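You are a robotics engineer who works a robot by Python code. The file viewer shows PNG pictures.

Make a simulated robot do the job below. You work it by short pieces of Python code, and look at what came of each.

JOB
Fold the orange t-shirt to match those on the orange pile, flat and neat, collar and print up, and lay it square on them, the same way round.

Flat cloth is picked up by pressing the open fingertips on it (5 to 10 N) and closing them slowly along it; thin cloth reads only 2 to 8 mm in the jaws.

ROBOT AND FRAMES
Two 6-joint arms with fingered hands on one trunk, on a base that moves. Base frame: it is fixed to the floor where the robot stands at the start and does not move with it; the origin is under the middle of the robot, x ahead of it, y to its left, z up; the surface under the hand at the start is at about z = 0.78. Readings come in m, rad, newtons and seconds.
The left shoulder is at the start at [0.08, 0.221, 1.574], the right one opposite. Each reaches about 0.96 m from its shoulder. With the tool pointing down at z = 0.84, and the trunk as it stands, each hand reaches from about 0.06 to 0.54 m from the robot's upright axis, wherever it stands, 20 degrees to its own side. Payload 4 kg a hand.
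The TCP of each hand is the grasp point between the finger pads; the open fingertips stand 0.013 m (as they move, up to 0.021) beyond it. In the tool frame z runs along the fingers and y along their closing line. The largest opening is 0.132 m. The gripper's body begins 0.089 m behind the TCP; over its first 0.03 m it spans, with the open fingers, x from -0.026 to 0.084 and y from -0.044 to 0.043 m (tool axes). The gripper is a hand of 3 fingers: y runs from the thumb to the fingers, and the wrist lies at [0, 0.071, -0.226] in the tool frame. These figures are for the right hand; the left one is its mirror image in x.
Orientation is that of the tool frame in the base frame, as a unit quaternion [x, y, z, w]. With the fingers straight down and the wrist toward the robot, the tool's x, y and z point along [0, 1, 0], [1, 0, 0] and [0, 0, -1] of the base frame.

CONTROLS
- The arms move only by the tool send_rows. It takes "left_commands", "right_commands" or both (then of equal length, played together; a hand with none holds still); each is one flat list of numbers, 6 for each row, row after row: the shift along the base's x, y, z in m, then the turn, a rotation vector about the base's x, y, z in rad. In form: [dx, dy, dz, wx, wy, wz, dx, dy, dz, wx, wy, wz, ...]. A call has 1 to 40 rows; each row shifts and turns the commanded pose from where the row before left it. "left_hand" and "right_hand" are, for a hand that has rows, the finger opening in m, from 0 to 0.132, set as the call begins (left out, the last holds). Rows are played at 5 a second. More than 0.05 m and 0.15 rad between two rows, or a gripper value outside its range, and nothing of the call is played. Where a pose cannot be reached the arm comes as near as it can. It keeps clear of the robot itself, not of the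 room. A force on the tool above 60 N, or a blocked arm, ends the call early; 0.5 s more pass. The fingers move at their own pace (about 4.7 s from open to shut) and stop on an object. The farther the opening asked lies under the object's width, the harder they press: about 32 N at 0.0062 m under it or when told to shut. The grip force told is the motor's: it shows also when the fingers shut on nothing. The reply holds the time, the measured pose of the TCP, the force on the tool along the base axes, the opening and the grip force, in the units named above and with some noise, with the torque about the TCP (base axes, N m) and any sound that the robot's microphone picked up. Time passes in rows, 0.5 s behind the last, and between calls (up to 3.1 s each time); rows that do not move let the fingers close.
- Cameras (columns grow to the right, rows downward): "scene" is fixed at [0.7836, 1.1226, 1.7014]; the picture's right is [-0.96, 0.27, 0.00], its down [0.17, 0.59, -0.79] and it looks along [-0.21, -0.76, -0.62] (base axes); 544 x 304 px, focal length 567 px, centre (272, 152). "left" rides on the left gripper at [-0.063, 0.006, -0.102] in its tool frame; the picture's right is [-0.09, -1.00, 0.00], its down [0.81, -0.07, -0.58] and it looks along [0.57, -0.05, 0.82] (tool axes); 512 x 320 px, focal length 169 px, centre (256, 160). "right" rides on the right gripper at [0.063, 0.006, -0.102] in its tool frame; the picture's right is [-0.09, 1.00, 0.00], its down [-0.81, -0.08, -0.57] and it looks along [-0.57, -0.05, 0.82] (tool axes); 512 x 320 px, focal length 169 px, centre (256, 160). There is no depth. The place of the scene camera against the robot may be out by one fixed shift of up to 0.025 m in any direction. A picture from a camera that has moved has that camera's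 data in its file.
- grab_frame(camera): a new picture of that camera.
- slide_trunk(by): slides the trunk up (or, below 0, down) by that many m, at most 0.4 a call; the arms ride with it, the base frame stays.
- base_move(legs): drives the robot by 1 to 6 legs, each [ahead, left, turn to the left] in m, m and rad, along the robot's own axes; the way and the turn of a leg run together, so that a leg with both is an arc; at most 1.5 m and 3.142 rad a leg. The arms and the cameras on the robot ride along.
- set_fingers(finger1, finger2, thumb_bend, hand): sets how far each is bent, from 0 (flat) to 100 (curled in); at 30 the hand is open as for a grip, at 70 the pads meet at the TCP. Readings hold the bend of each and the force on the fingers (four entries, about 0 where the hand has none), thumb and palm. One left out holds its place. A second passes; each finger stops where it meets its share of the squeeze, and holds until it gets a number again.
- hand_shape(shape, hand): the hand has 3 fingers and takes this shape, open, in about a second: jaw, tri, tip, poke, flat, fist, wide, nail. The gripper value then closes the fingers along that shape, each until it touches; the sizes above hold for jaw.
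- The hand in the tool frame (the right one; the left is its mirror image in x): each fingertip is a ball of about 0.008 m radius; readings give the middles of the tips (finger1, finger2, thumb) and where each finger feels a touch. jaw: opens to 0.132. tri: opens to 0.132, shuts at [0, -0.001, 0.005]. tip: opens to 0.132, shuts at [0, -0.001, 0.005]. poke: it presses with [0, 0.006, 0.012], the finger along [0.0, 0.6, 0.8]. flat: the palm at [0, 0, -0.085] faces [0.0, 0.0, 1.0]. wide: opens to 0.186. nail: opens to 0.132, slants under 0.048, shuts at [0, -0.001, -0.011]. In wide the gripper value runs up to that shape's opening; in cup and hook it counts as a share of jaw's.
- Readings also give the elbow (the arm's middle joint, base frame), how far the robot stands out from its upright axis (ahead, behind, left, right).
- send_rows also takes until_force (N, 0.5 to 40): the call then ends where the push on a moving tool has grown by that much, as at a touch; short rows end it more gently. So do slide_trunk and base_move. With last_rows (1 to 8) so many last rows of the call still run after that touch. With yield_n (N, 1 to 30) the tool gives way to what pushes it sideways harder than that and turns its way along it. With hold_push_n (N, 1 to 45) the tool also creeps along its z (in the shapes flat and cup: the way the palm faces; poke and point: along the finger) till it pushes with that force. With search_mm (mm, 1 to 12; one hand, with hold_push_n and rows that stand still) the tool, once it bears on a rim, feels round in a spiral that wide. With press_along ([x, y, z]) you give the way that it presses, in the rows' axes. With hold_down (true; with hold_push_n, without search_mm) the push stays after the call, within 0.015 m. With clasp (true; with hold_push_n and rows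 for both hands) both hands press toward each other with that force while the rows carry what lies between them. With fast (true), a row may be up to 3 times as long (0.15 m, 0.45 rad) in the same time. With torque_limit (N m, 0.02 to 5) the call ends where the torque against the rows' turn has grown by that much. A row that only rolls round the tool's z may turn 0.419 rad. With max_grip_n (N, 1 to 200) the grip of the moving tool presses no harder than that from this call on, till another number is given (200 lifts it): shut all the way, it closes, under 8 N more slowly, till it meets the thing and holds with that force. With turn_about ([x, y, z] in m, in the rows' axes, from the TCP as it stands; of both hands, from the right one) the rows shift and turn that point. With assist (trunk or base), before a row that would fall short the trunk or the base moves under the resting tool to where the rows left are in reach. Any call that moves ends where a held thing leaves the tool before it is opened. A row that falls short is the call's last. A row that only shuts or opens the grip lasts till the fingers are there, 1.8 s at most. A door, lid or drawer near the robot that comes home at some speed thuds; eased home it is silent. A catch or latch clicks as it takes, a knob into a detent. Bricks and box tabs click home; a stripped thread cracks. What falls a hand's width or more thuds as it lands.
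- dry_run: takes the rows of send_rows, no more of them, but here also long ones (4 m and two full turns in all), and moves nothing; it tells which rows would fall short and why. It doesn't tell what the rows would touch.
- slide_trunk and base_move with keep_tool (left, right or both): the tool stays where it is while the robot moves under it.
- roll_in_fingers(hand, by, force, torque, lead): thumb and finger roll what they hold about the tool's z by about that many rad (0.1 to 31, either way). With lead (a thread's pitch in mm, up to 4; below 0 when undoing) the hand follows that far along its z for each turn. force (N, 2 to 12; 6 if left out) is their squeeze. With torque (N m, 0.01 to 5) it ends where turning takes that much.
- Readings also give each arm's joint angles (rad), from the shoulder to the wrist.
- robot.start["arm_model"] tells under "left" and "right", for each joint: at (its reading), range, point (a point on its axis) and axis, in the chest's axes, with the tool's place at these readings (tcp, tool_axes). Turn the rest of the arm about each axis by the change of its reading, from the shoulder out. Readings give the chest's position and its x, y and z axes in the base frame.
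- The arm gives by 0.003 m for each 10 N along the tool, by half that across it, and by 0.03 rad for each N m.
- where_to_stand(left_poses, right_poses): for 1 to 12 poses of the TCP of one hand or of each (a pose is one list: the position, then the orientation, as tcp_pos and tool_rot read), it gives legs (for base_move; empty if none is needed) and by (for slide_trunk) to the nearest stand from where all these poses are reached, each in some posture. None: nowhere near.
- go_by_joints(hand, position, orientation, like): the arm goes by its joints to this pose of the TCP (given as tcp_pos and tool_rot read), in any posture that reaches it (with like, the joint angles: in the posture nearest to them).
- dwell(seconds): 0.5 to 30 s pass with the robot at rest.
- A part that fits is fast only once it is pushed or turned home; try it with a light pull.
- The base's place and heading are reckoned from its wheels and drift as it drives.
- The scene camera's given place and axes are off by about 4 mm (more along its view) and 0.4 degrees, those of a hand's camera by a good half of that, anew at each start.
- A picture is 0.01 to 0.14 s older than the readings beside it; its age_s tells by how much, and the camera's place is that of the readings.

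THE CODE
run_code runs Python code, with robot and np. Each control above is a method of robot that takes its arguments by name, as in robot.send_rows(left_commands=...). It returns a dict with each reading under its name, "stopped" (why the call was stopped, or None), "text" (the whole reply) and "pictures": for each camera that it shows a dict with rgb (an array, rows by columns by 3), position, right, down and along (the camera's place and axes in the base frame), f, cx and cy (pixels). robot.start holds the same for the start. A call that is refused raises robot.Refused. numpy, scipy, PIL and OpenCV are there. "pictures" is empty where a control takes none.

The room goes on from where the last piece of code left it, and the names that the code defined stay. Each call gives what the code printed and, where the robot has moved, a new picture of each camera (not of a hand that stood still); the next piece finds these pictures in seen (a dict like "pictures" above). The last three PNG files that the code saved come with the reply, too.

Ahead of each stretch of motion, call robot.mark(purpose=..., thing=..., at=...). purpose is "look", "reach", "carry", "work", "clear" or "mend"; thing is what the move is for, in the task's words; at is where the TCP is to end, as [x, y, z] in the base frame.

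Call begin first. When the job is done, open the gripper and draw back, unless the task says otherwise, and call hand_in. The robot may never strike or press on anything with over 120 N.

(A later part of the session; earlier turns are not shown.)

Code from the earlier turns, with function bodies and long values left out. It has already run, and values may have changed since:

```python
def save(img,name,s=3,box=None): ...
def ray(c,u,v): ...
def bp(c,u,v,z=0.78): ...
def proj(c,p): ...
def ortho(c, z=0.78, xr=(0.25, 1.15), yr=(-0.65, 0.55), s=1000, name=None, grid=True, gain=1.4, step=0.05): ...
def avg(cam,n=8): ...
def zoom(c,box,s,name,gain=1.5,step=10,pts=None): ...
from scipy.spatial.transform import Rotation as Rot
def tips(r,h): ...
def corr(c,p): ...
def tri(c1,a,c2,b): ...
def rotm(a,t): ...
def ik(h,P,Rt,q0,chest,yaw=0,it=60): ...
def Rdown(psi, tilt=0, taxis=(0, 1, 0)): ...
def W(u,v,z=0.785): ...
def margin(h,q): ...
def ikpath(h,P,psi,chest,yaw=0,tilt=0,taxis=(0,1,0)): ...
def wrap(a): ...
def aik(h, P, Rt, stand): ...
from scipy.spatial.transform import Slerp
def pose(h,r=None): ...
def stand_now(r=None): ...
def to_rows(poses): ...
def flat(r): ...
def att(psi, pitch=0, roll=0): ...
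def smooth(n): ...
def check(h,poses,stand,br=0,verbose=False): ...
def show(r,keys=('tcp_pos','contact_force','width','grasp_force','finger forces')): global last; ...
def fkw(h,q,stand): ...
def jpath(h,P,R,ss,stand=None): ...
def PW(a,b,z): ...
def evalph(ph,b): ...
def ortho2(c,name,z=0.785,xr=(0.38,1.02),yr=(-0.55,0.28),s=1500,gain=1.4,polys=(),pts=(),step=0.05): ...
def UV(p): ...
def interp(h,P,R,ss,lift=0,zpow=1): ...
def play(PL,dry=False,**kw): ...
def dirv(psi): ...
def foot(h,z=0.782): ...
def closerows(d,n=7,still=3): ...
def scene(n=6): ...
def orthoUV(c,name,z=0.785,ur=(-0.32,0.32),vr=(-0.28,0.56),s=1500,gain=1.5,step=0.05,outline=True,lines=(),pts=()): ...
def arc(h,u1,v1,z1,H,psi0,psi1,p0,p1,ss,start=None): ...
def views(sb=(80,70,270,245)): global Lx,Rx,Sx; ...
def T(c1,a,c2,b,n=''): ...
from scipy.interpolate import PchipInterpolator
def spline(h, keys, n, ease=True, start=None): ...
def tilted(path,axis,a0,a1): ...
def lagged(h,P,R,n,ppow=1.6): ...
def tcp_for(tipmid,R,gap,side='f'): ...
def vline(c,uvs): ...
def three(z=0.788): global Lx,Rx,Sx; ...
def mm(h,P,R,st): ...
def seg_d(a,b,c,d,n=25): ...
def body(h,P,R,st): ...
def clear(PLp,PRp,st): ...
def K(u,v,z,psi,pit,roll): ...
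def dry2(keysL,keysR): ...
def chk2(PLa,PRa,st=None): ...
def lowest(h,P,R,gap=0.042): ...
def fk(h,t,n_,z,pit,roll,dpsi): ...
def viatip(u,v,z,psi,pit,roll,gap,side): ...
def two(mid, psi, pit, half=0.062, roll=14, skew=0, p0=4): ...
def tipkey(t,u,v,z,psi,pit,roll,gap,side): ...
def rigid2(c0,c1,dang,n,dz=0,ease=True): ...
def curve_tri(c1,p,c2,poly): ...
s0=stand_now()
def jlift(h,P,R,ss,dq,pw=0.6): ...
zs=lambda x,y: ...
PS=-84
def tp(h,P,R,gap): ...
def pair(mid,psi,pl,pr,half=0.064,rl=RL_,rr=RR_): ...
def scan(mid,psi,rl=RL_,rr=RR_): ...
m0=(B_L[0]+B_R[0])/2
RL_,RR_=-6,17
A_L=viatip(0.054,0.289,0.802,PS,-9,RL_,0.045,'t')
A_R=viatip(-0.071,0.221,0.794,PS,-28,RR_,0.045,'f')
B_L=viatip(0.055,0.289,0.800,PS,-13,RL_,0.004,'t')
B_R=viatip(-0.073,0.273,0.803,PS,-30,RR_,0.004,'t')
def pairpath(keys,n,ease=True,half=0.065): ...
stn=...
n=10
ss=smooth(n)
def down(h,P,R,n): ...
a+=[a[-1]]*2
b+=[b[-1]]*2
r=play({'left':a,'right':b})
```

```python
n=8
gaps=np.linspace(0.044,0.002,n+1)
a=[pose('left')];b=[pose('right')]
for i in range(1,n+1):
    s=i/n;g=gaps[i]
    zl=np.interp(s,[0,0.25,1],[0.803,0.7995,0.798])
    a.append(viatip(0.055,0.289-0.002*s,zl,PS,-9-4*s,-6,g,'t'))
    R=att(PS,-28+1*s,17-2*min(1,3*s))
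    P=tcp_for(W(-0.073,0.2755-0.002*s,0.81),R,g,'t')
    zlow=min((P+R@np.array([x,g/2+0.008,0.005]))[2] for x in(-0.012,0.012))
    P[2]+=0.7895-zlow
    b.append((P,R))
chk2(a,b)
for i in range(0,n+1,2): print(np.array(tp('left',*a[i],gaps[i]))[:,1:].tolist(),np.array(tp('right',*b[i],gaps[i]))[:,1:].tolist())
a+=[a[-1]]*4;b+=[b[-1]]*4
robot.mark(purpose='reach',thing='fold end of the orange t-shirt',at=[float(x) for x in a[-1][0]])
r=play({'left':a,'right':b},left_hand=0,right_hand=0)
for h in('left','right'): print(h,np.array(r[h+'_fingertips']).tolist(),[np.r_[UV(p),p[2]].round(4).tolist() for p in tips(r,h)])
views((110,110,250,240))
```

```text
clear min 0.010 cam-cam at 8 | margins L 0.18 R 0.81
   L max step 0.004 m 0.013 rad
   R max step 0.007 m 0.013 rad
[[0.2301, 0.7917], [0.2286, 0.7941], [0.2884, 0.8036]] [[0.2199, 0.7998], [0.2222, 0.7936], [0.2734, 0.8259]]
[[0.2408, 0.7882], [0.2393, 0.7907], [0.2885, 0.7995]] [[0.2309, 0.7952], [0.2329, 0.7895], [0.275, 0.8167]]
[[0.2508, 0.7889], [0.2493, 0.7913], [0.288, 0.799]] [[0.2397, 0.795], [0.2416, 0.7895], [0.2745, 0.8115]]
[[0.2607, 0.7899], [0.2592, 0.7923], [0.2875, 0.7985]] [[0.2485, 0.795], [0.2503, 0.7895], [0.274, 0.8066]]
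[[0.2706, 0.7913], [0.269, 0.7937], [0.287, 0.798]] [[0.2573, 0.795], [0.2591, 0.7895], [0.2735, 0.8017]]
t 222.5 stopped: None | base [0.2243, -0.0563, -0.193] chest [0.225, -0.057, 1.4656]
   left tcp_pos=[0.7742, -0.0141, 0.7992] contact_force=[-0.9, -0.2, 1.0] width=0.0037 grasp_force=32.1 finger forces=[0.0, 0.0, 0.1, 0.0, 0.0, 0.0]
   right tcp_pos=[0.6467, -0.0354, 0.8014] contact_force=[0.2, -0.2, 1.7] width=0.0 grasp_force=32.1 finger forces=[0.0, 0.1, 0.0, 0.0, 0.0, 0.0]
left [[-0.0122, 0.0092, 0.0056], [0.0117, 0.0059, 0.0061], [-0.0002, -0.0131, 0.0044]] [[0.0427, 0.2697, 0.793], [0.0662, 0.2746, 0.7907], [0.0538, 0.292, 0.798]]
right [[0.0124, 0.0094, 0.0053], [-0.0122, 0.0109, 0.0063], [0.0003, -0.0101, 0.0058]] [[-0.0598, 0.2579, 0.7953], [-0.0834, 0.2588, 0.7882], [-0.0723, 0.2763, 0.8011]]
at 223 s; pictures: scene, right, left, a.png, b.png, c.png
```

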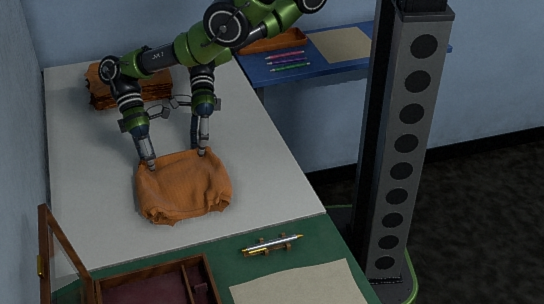

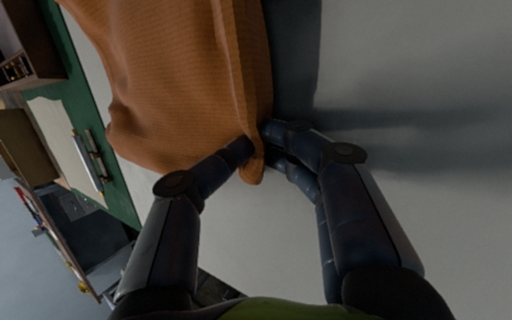

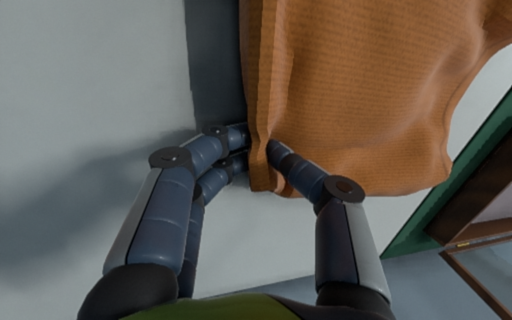

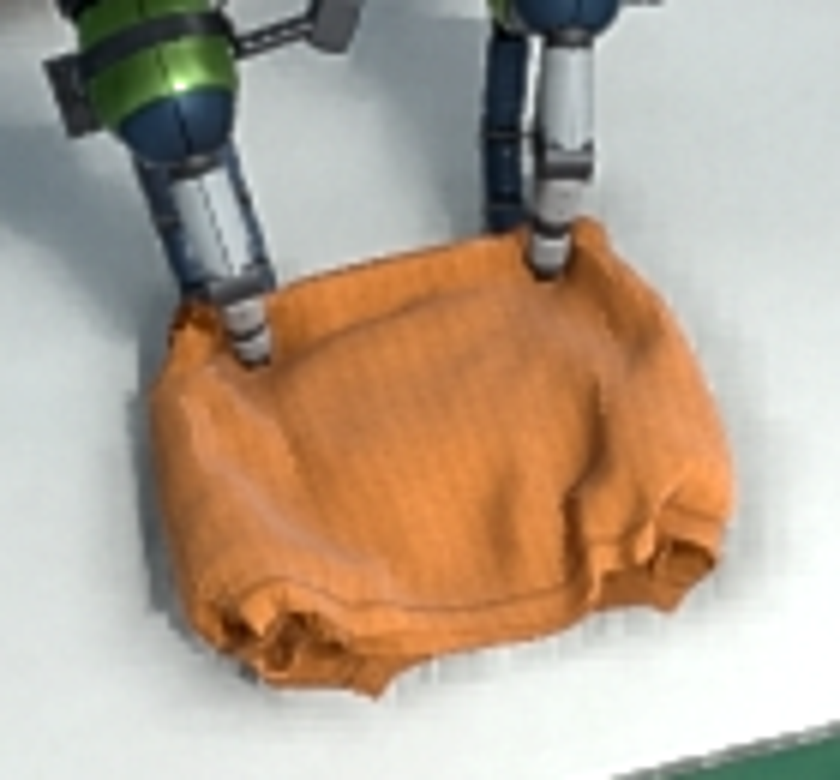

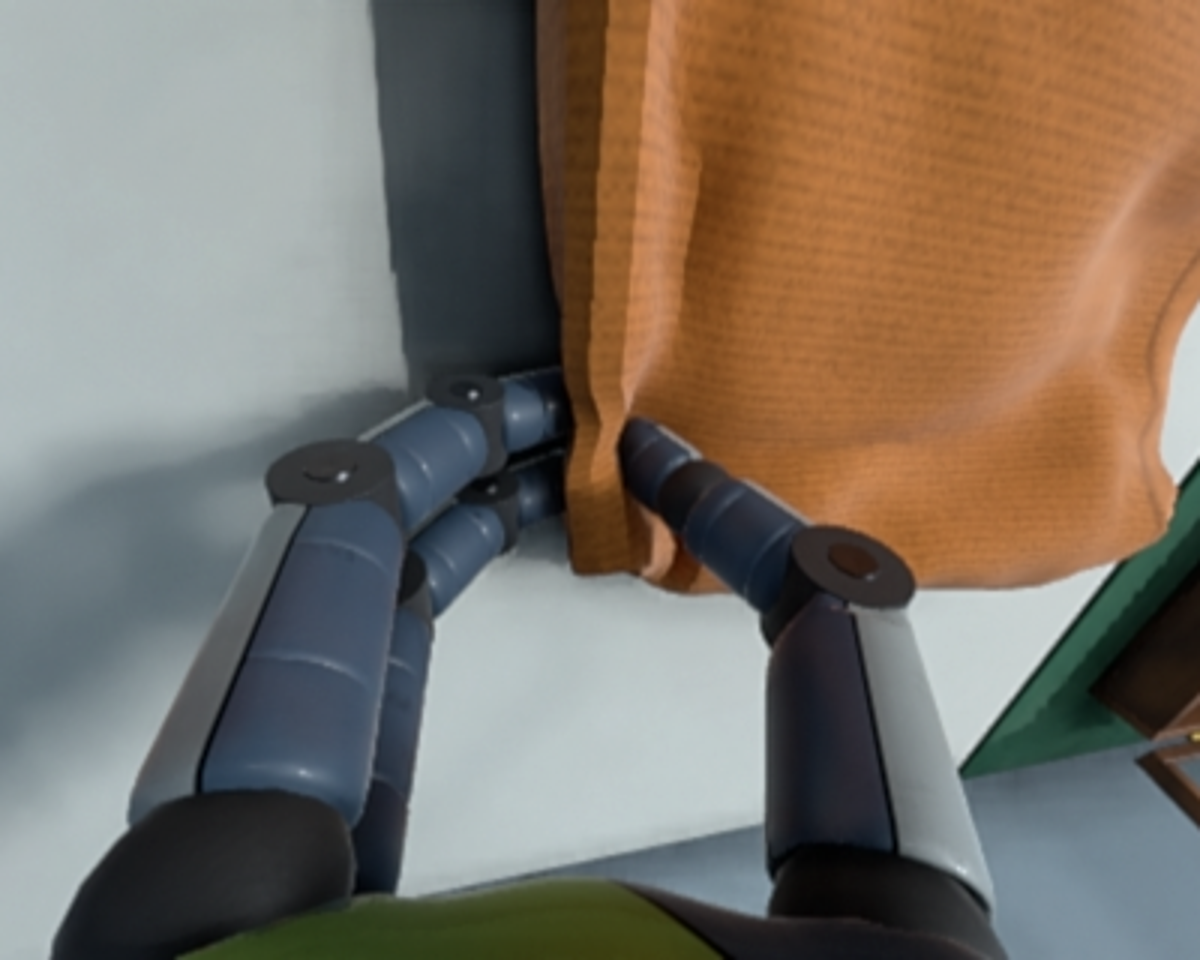

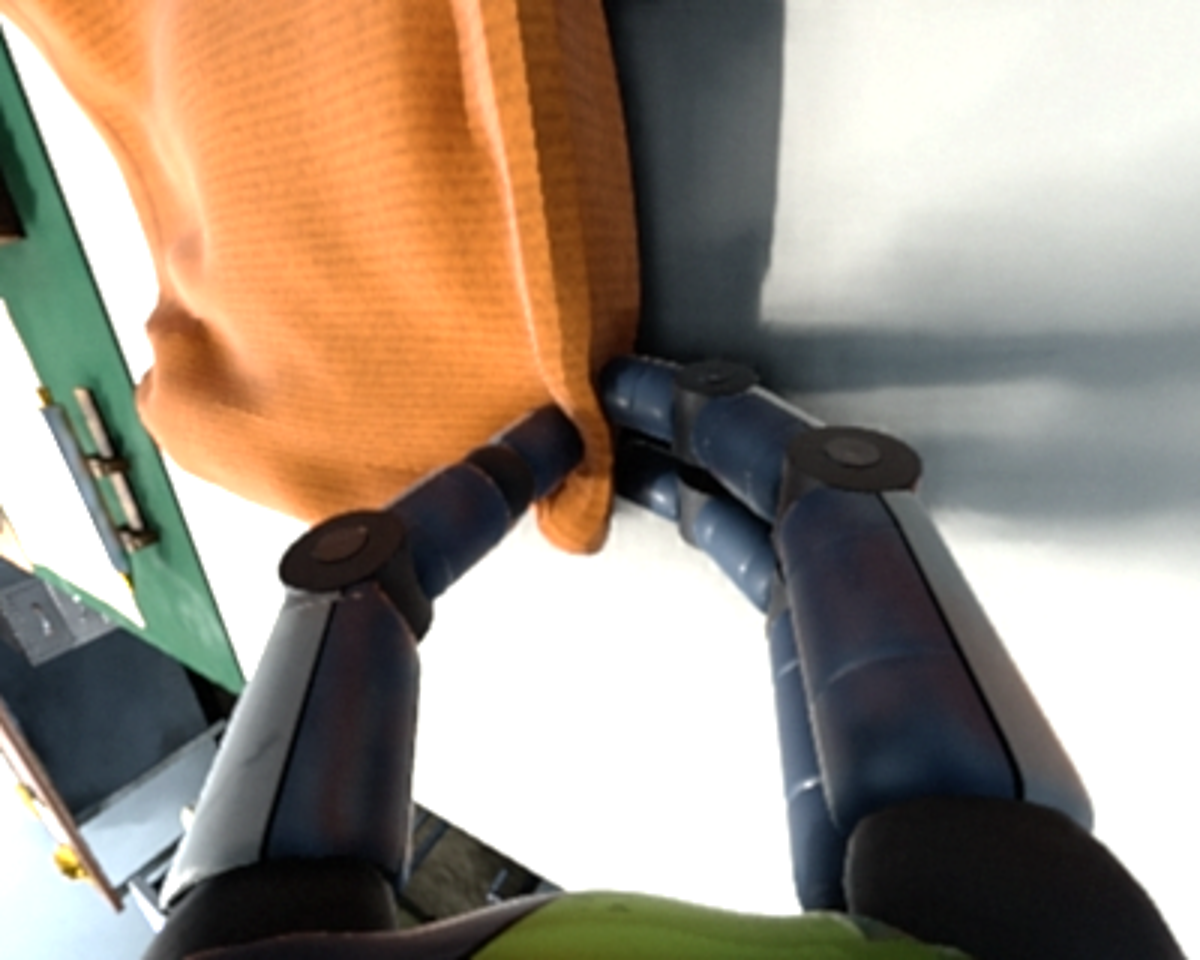

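```python
robot.mark(purpose='carry',thing='folded orange t-shirt',at=[float(x) for x in PW(0.02,0.065,0.86)])
r=show(robot.slide_trunk(by=0.07))
for h in('left','right'): print(h,np.array(r[h+'_fingertips']).tolist())
views((110,90,250,240))
```

```text
t 224.4 stopped: None | base [0.2243, -0.0563, -0.193] chest [0.2259, -0.0572, 1.5352]
   left tcp_pos=[0.774, -0.0148, 0.8685] contact_force=[-0.7, 0.4, -0.7] width=0.0037 grasp_force=32.0 finger forces=[0.0, 0.0, 0.1, 0.0, 0.0, 0.0]
   right tcp_pos=[0.6472, -0.0359, 0.8706] contact_force=[-0.2, -0.9, -1.4] width=0.0 grasp_force=31.9 finger forces=[0.1, 0.0, 0.0, 0.0, 0.0, 0.0]
left [[-0.0122, 0.0092, 0.0056], [0.0117, 0.0059, 0.0061], [-0.0002, -0.0131, 0.0044]]
right [[0.0124, 0.0094, 0.0053], [-0.0122, 0.0109, 0.0063], [0.0003, -0.0101, 0.0058]]
at 224 s; pictures: scene, right, left, a.png, b.png, c.png
```

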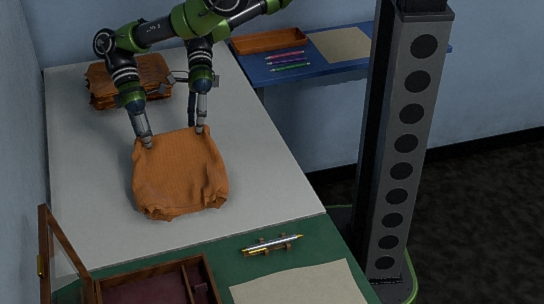

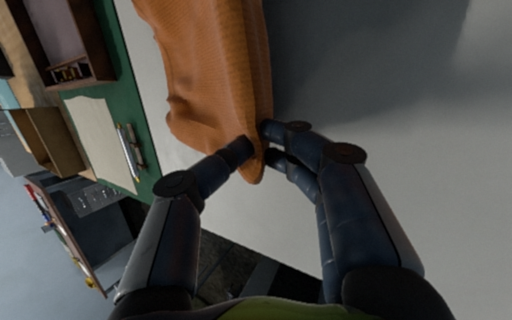

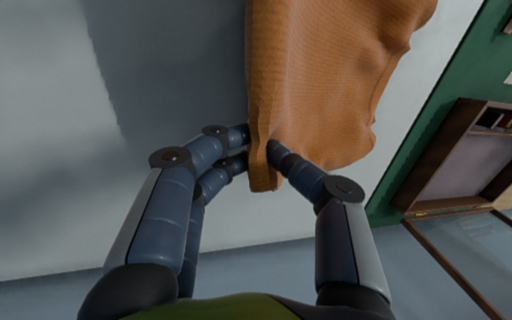

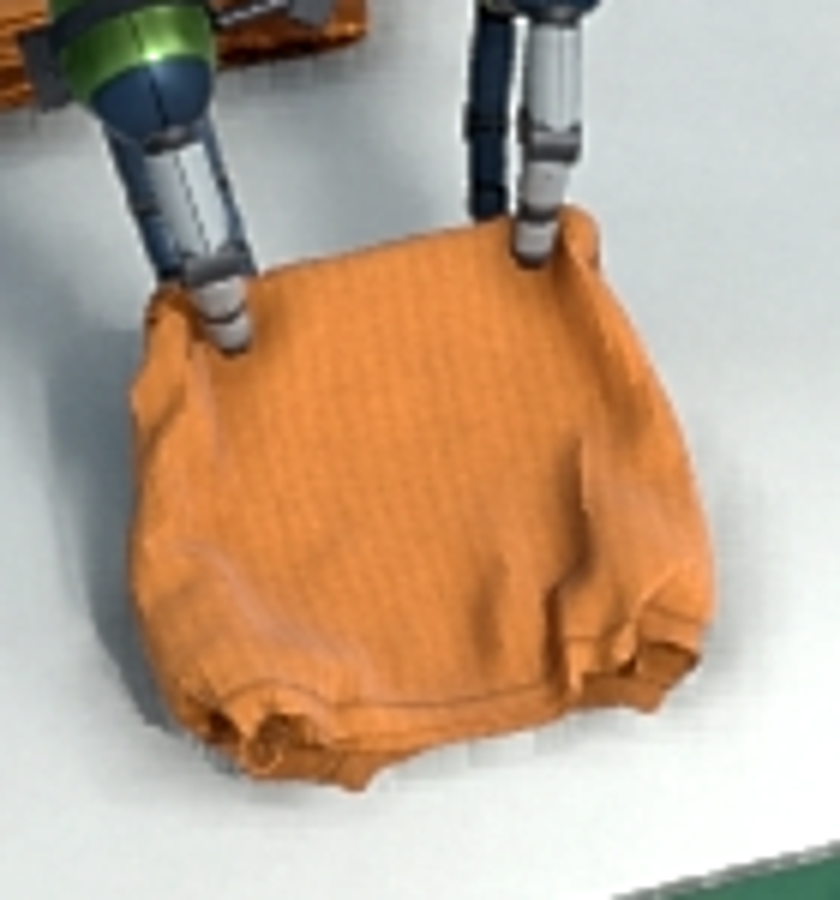

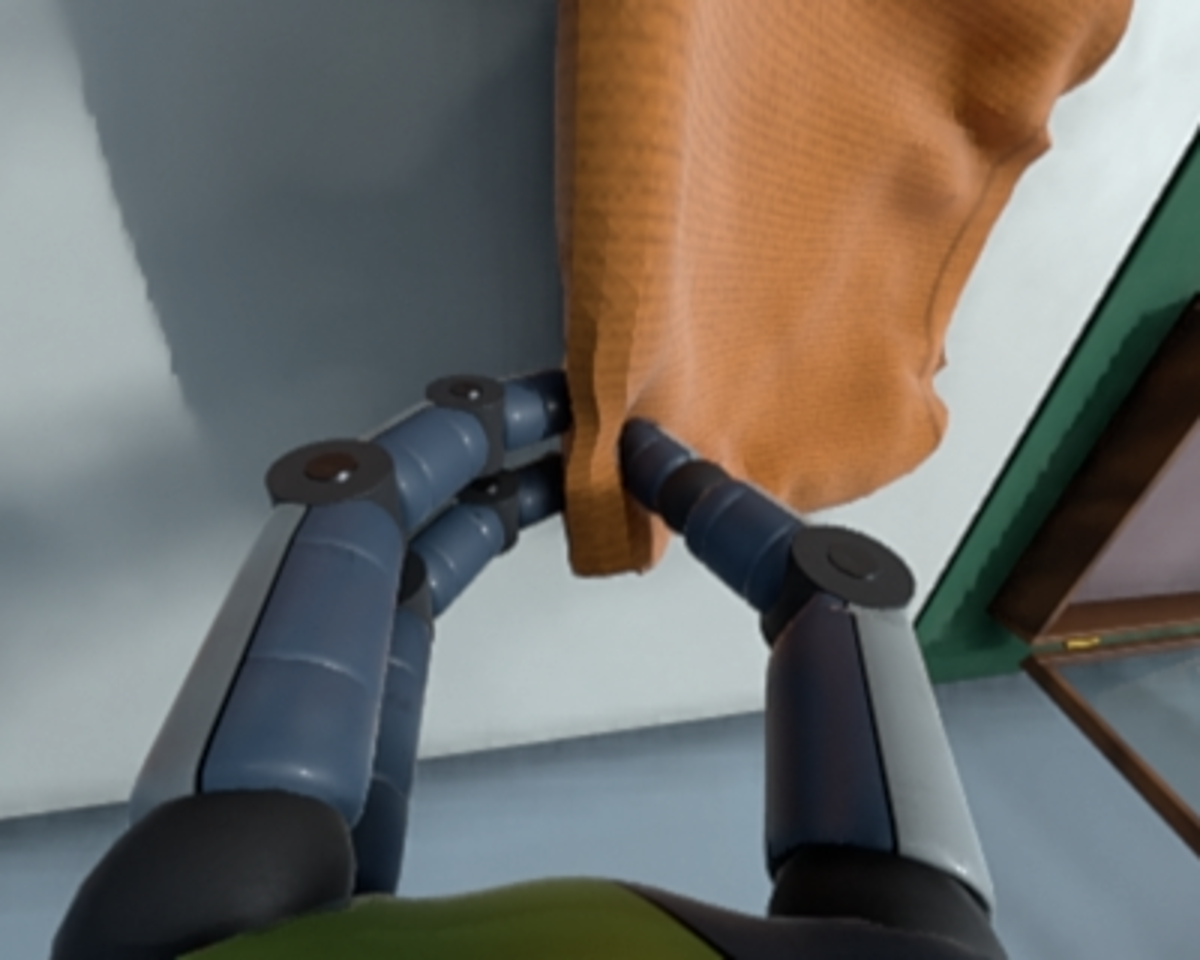

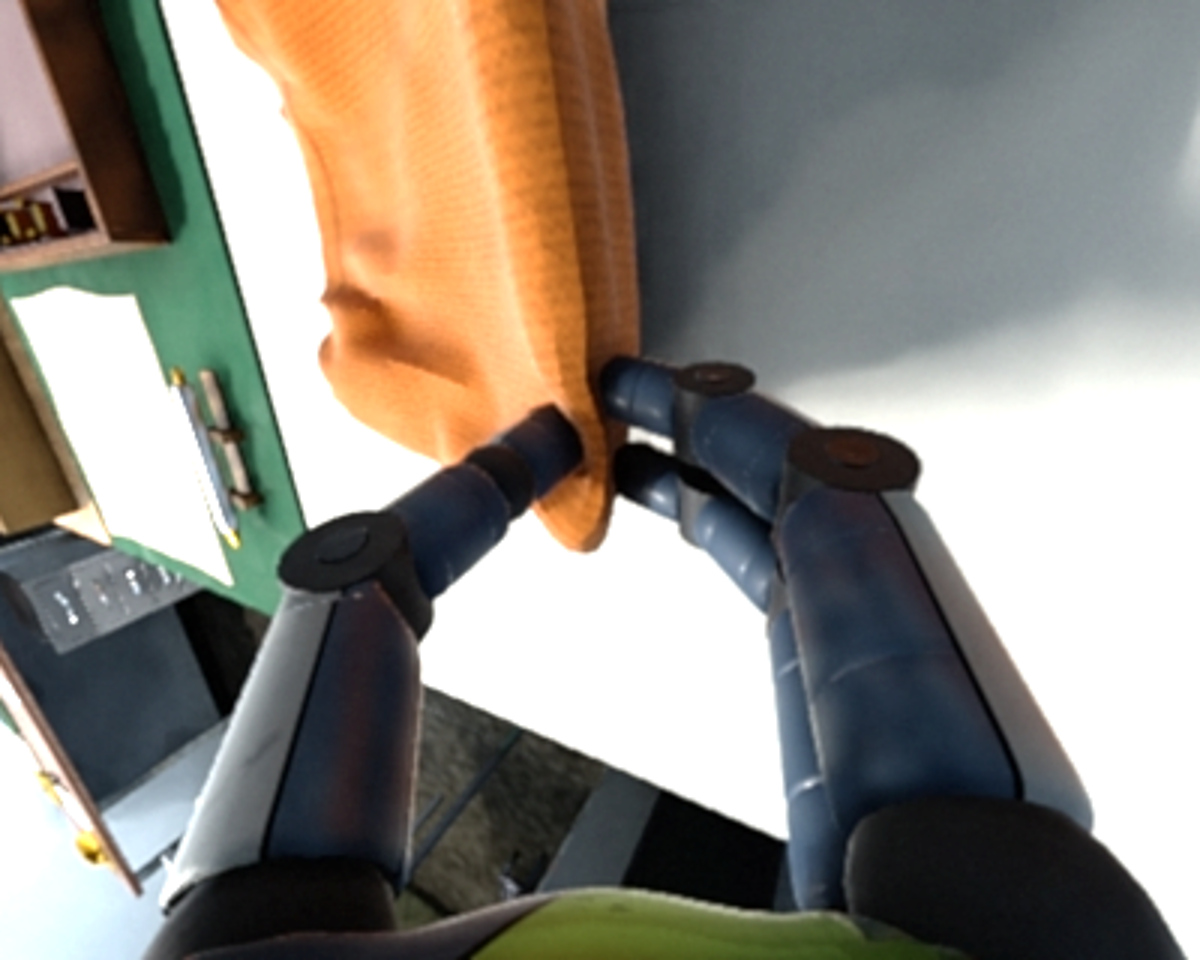

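```python
def pair2(k):
    x,y,z,psi,pl,pr,rl,rr,sk,half,dz=k
    ey=rotm([0,0,1],np.radians(psi))@np.array([0,1.,0]);mid=np.array([x,y,z]);e=half*ey+np.array([0,0,dz/2])
    return (mid+e,att(psi+sk,pl,rl)),(mid-e,att(psi+sk,pr,rr))
def ppath(keys,n,ease=True):
    Kk=np.array(keys,float);f=PchipInterpolator(Kk[:,0],Kk[:,1:]);ss=smooth(n) if ease else np.linspace(0,1,n+1)
    o=[pair2(k) for k in f(ss)];a=[p for p,q in o];b=[q for p,q in o];a[0]=pose('left');b[0]=pose('right');return a,b
pl_,pr_=pose('left')[0],pose('right')[0];m=(pl_+pr_)/2;d=pl_-pr_
ps0=np.degrees(np.arctan2(d[1],d[0]))-90;hf=np.hypot(*d[:2])/2;print(m,ps0,hf,d[2])
k1=(0.728,-0.075,1.07,-64,54,42,-10,19,-1.5,hf+0.0005,0)
keys=[(0,*m,ps0,-13,-27,-6,15,-84-ps0,hf,d[2]),(0.45,0.712,-0.03,0.965,-79,24,7,-7,17,-3,hf,-0.001),(1,*k1)]
a,b=ppath(keys,22);chk2(a,b);print(to_rows(a)[0],to_rows(b)[0])
play({'left':a,'right':b},dry=True)
```

```text
[ 0.7106 -0.0254  0.8696] -80.55233331781234 0.06427178618958712 -0.0020999999999999908
clear min 0.009 cam-cam at 0 | margins L 0.05 R 0.23
   L max step 0.011 m 0.073 rad
   R max step 0.012 m 0.070 rad
[ 0.     -0.      0.0057 -0.0455 -0.0087  0.0018] [ 0.     -0.      0.0057 -0.038  -0.0084 -0.0036]
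every row is in reach
left fingertips at the last pose, as now bent (base frame): [[0.778, -0.058, 1.076], [0.8, -0.051, 1.071], [0.784, -0.042, 1.058]]
right fingertips at the last pose, as now bent (base frame): [[0.685, -0.105, 1.075], [0.667, -0.12, 1.07], [0.67, -0.099, 1.059]]
at 224 s; pictures: scene
```

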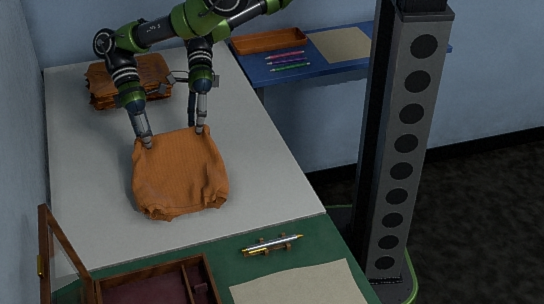

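```python
r=play({'left':a,'right':b})
for h in('left','right'): print(h,np.array(r[h+'_fingertips']).tolist())
Sx=scene();Lx=avg('left',4);Rx=avg('right',4)
zoom(Sx,(90,10,250,180),6,'a.png',step=0,gain=1.8)
zoom(Lx,(0,0,512,320),2,'b.png',step=0,gain=1.3)
zoom(Rx,(0,0,512,320),2,'c.png',step=0,gain=1.8)
```

```text
t 230.3 stopped: None | base [0.2243, -0.0563, -0.193] chest [0.2253, -0.0559, 1.5351]
   left tcp_pos=[0.7866, -0.0465, 1.0707] contact_force=[-1.9, 1.1, 0.6] width=0.0039 grasp_force=32.0 finger forces=[0.0, 0.0, 0.0, 0.0, 0.1, 0.0]
   right tcp_pos=[0.6701, -0.1027, 1.0699] contact_force=[0.5, 0.4, -0.3] width=0.0 grasp_force=31.3 finger forces=[0.0, 0.1, 0.0, 0.1, 0.0, 0.1]
left [[-0.012, 0.0103, 0.0061], [0.0111, 0.0071, 0.0063], [0.0004, -0.0115, 0.0011]]
right [[0.0111, 0.0098, 0.0061], [-0.011, 0.0119, 0.0064], [0.0001, -0.0069, 0.004]]
at 231 s; pictures: scene, right, left, a.png, b.png, c.png
```

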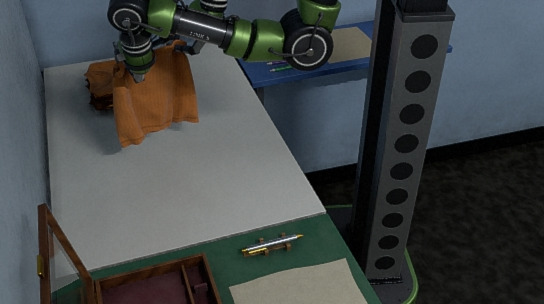

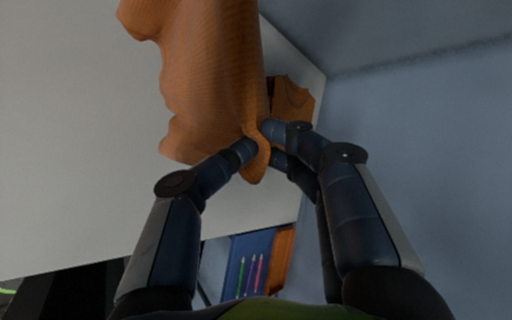

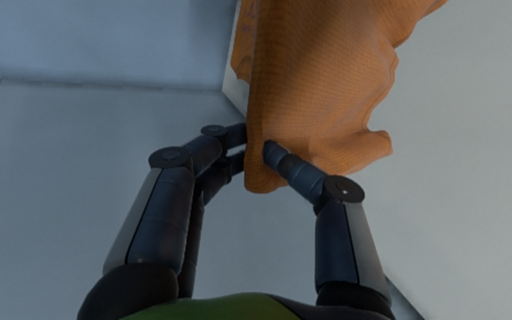

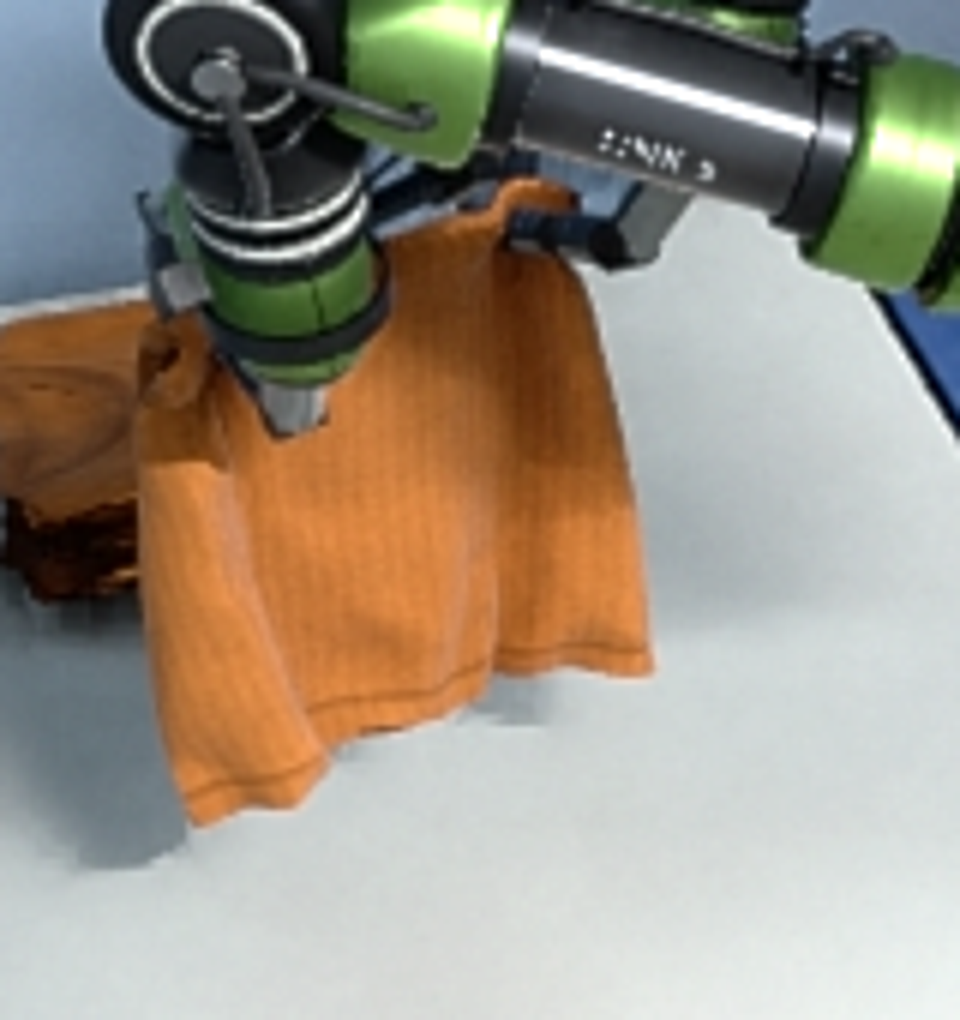

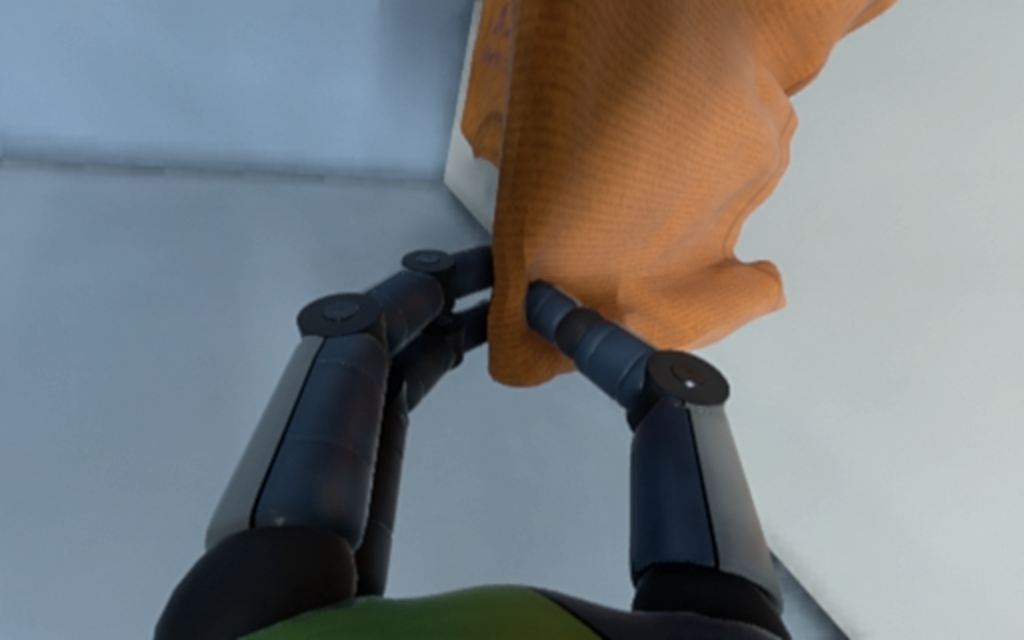

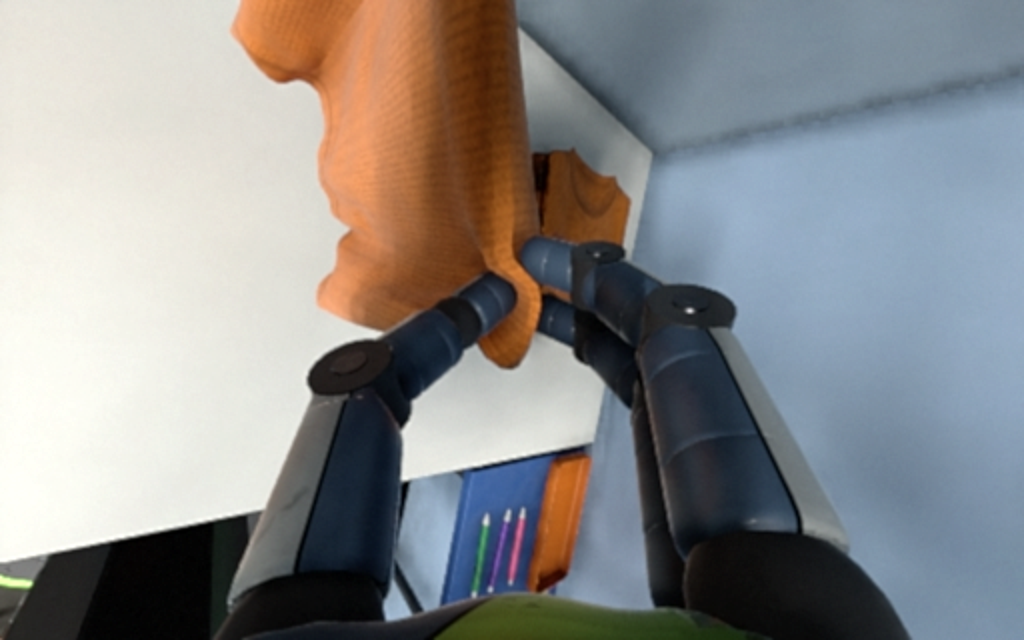

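```python
zs=lambda x,y:(90+x/6,10+y/6)
pl_,pr_=pose('left')[0],pose('right')[0];m=(pl_+pr_)/2;ey=(pl_-pr_)/np.linalg.norm(pl_-pr_);ex=np.cross(ey,[0,0,1])
def loc(p,n=''): d=p-m;print(n,'fwd(print side) %.3f left %.3f down %.3f'%(d@ex,d@ey,-d[2]))
loc(T(Sx,zs(195,828),Lx,(392.5,152.5)),'far corner L')
loc(T(Sx,zs(298,808),Lx,(388,131)),'far inner L')
loc(T(Sx,zs(298,808),Rx,(117,15)),'far inner R')
loc(T(Sx,zs(655,675),Rx,(159,151)),'near corner R')
loc(T(Sx,zs(492,680),Rx,(167,108)),'near pleat R')
loc(T(Sx,zs(492,680),Lx,(396,50)),'near pleat L')
loc(T(Sx,zs(330,755),Lx,(367,127)),'far notch L')
print(r['left_wrist_torque'],r['right_wrist_torque'])
zoom(Sx,(100,90,220,165),10,'a.png',step=0,gain=1.9)
zoom(Lx,(230,0,460,210),5,'b.png',step=0,gain=1.5)
zoom(Rx,(100,0,330,210),5,'c.png',step=0,gain=1.8)
```

```text
uv [0.0971 0.2814] z 0.8605 err 0.0364
far corner L fwd(print side) -0.022 left 0.106 down 0.210
 uv [0.0674 0.2599] z 0.8510 err 0.0105
far inner L fwd(print side) -0.013 left 0.071 down 0.219
 uv [0.0754 0.2841] z 0.8724 err 0.0044
far inner R fwd(print side) -0.032 left 0.087 down 0.198
 uv [-0.0844  0.2098] z 0.8496 err 0.0062
near corner R fwd(print side) -0.024 left -0.089 down 0.221
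 uv [-0.0151  0.2127] z 0.8658 err 0.0055
near pleat R fwd(print side) -0.000 left -0.023 down 0.205
 uv [-0.0188  0.204 ] z 0.8587 err 0.0002
near pleat L fwd(print side) 0.006 left -0.030 down 0.212
 uv [0.0616 0.2433] z 0.8680 err 0.0138
far notch L fwd(print side) 0.000 left 0.059 down 0.202
[-0.04, -0.21, 0.09] [-0.01, 0.09, -0.02]
at 231 s; pictures: a.png, b.png, c.png
```

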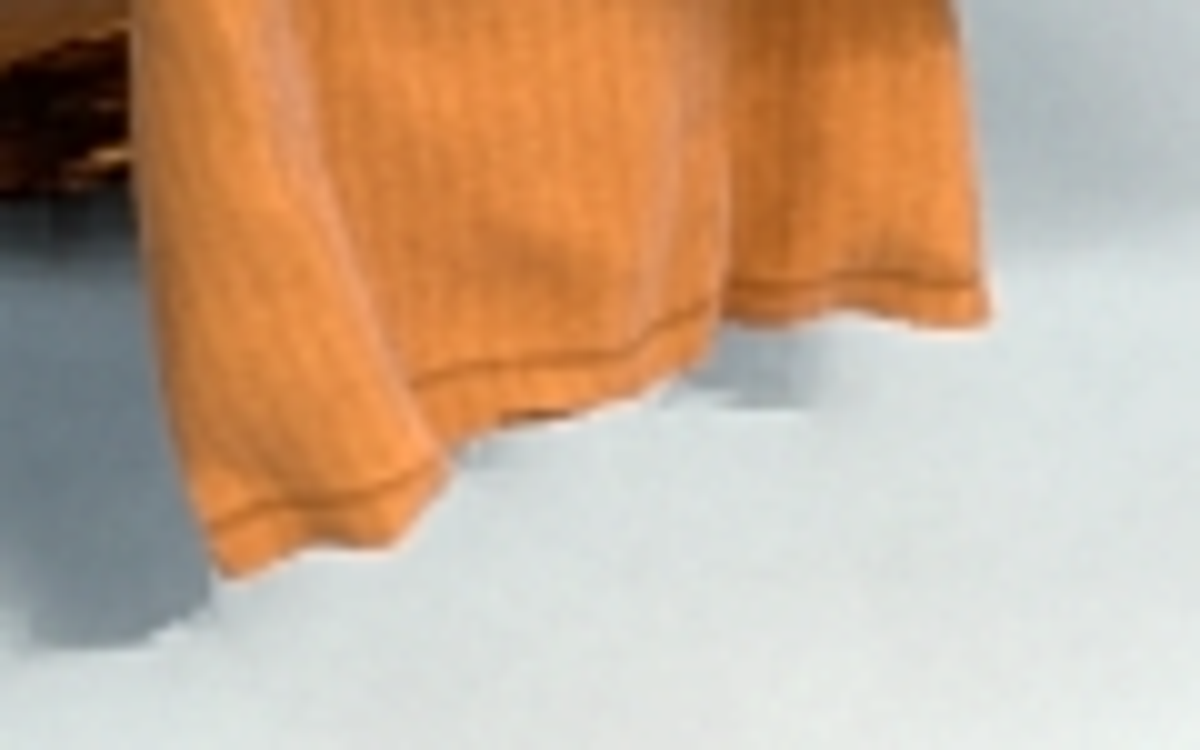

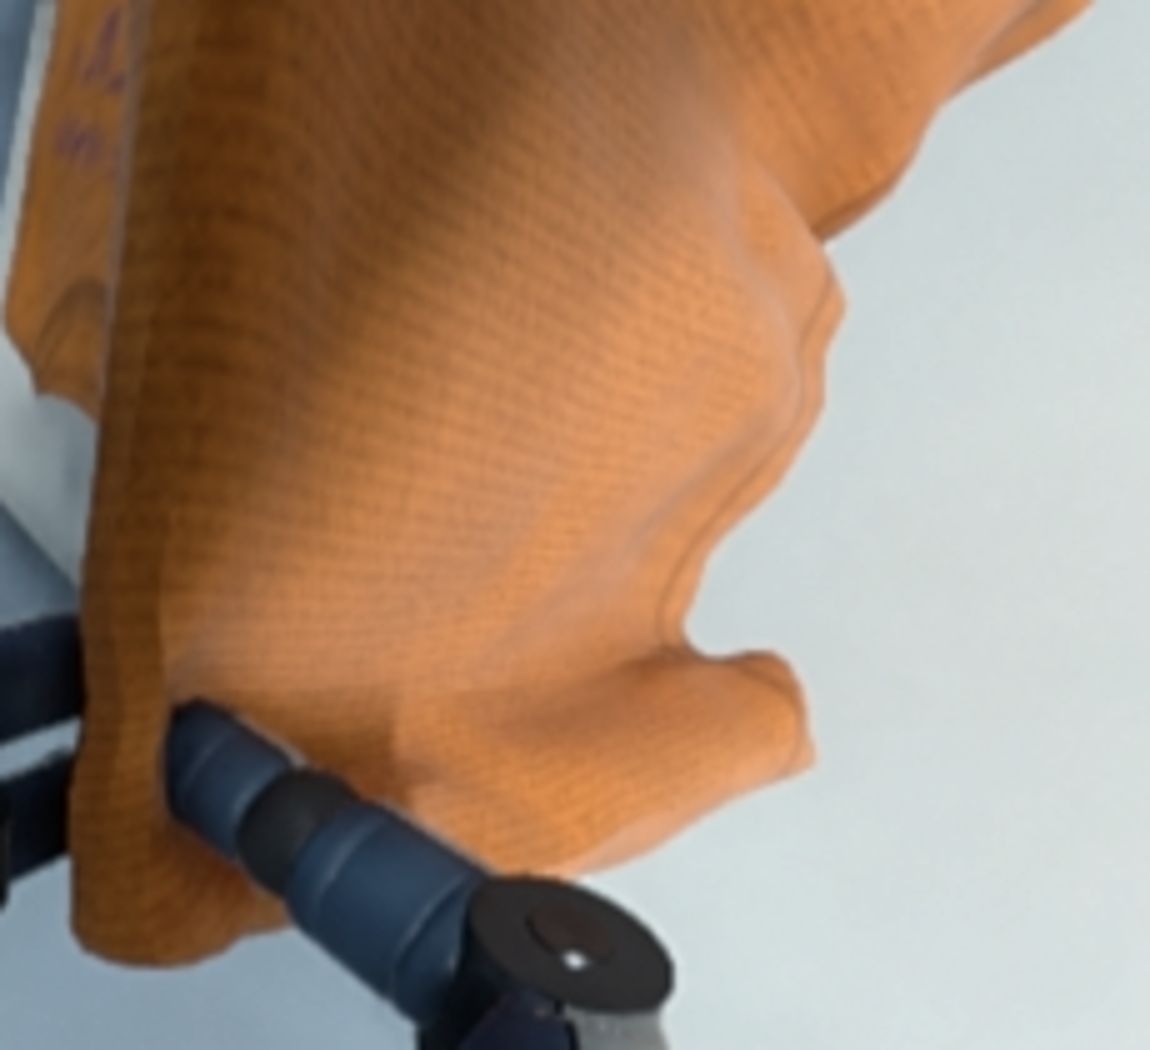

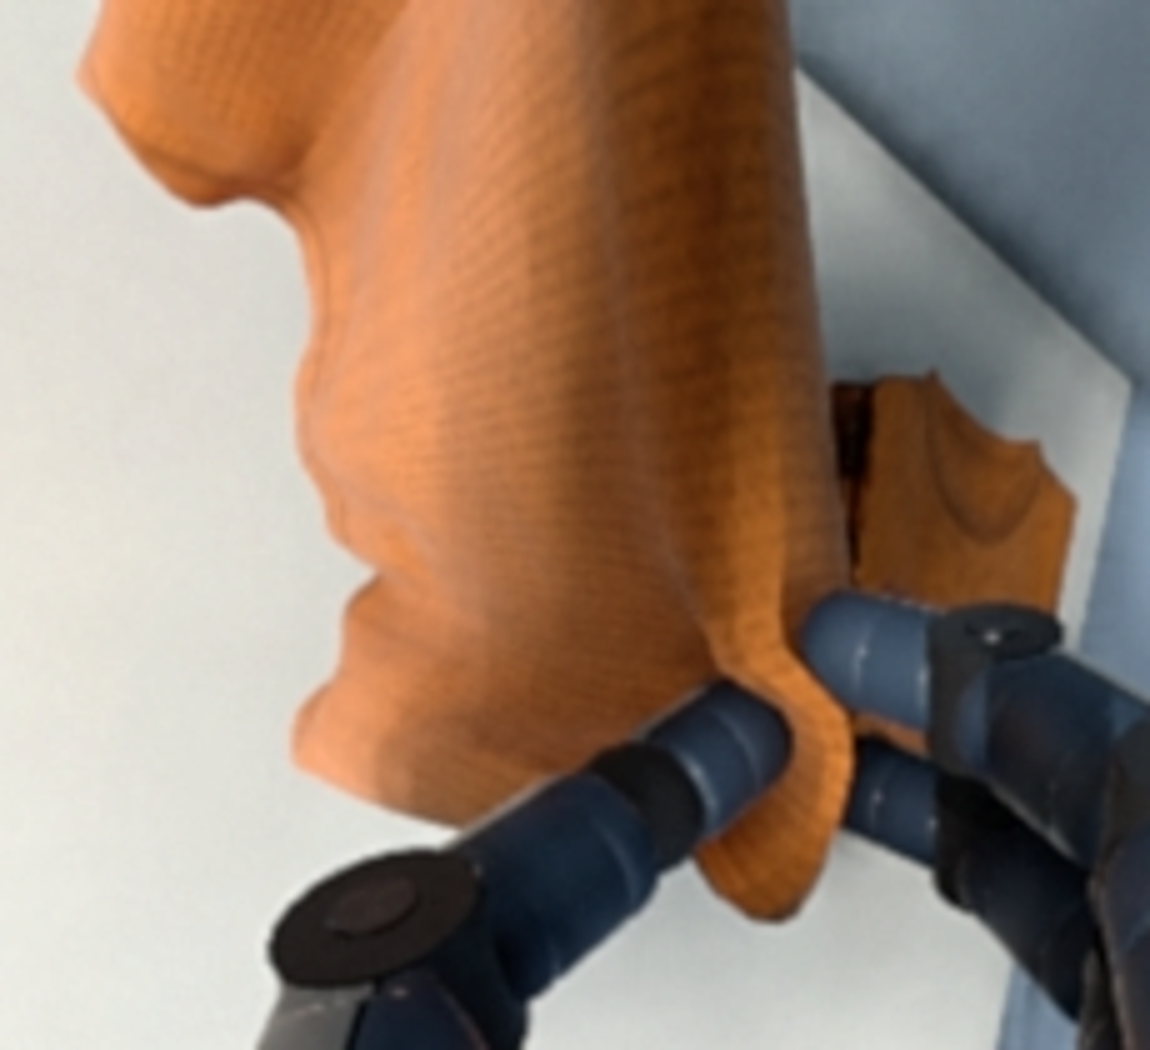

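```python
keys=[(0,*k1),(0.35,0.79,-0.19,1.112,-37,60,55,-11,20,-0.5,hf+0.0005,0),(0.72,0.885,-0.335,1.115,-7,57,57,-11,21,0,hf+0.0005,0),(1,*PW(0.258,-0.002,1.105),5.5,55,55,-11,21,0,hf+0.0005,0)]
k2=keys[-1][1:]
a,b=ppath(keys,28);chk2(a,b)
rr=robot.dry_run(left_commands=flat(to_rows(a)),right_commands=flat(to_rows(b)));print(rr['text'])
if 'every row is in reach' in rr['text']:
    a+=[a[-1]]*2;b+=[b[-1]]*2
    r=play({'left':a,'right':b})
    for h in('left','right'): print(h,np.array(r[h+'_fingertips']).tolist())
    Sx=scene();Lx=avg('left',4);Rx=avg('right',4)
    zoom(Sx,(30,0,210,130),8,'a.png',step=0,gain=2.0)
    zoom(Lx,(0,0,512,320),2,'b.png',step=0,gain=1.3)
    zoom(Rx,(0,0,512,320),2,'c.png',step=0,gain=1.8)
```

```text
clear min 0.016 cam-cam at 8 | margins L 0.08 R 0.22
   L max step 0.019 m 0.071 rad
   R max step 0.027 m 0.073 rad
every row is in reach
left fingertips at the last pose, as now bent (base frame): [[0.937, -0.349, 1.111], [0.937, -0.326, 1.106], [0.923, -0.338, 1.094]]
right fingertips at the last pose, as now bent (base frame): [[0.945, -0.454, 1.112], [0.955, -0.475, 1.108], [0.939, -0.466, 1.097]]
t 238.3 stopped: None | base [0.2243, -0.0563, -0.193] chest [0.2272, -0.0594, 1.5351]
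   left tcp_pos=[0.9272, -0.3375, 1.1042] contact_force=[-0.1, 0.4, 0.8] width=0.0039 grasp_force=31.6 finger forces=[0.1, 0.1, 0.0, 0.1, 0.0, 0.0]
   right tcp_pos=[0.9397, -0.4676, 1.1046] contact_force=[-0.3, -0.4, -2.8] width=0.0 grasp_force=31.8 finger forces=[0.0, 0.0, 0.1, 0.0, 0.0, 0.0]
left [[-0.012, 0.0103, 0.0061], [0.0111, 0.0071, 0.0063], [0.0003, -0.0096, 0.0013]]
right [[0.012, 0.007, 0.0058], [-0.0116, 0.0103, 0.0061], [-0.0007, -0.0061, 0.0035]]
at 239 s; pictures: scene, right, left, a.png, b.png, c.png
```

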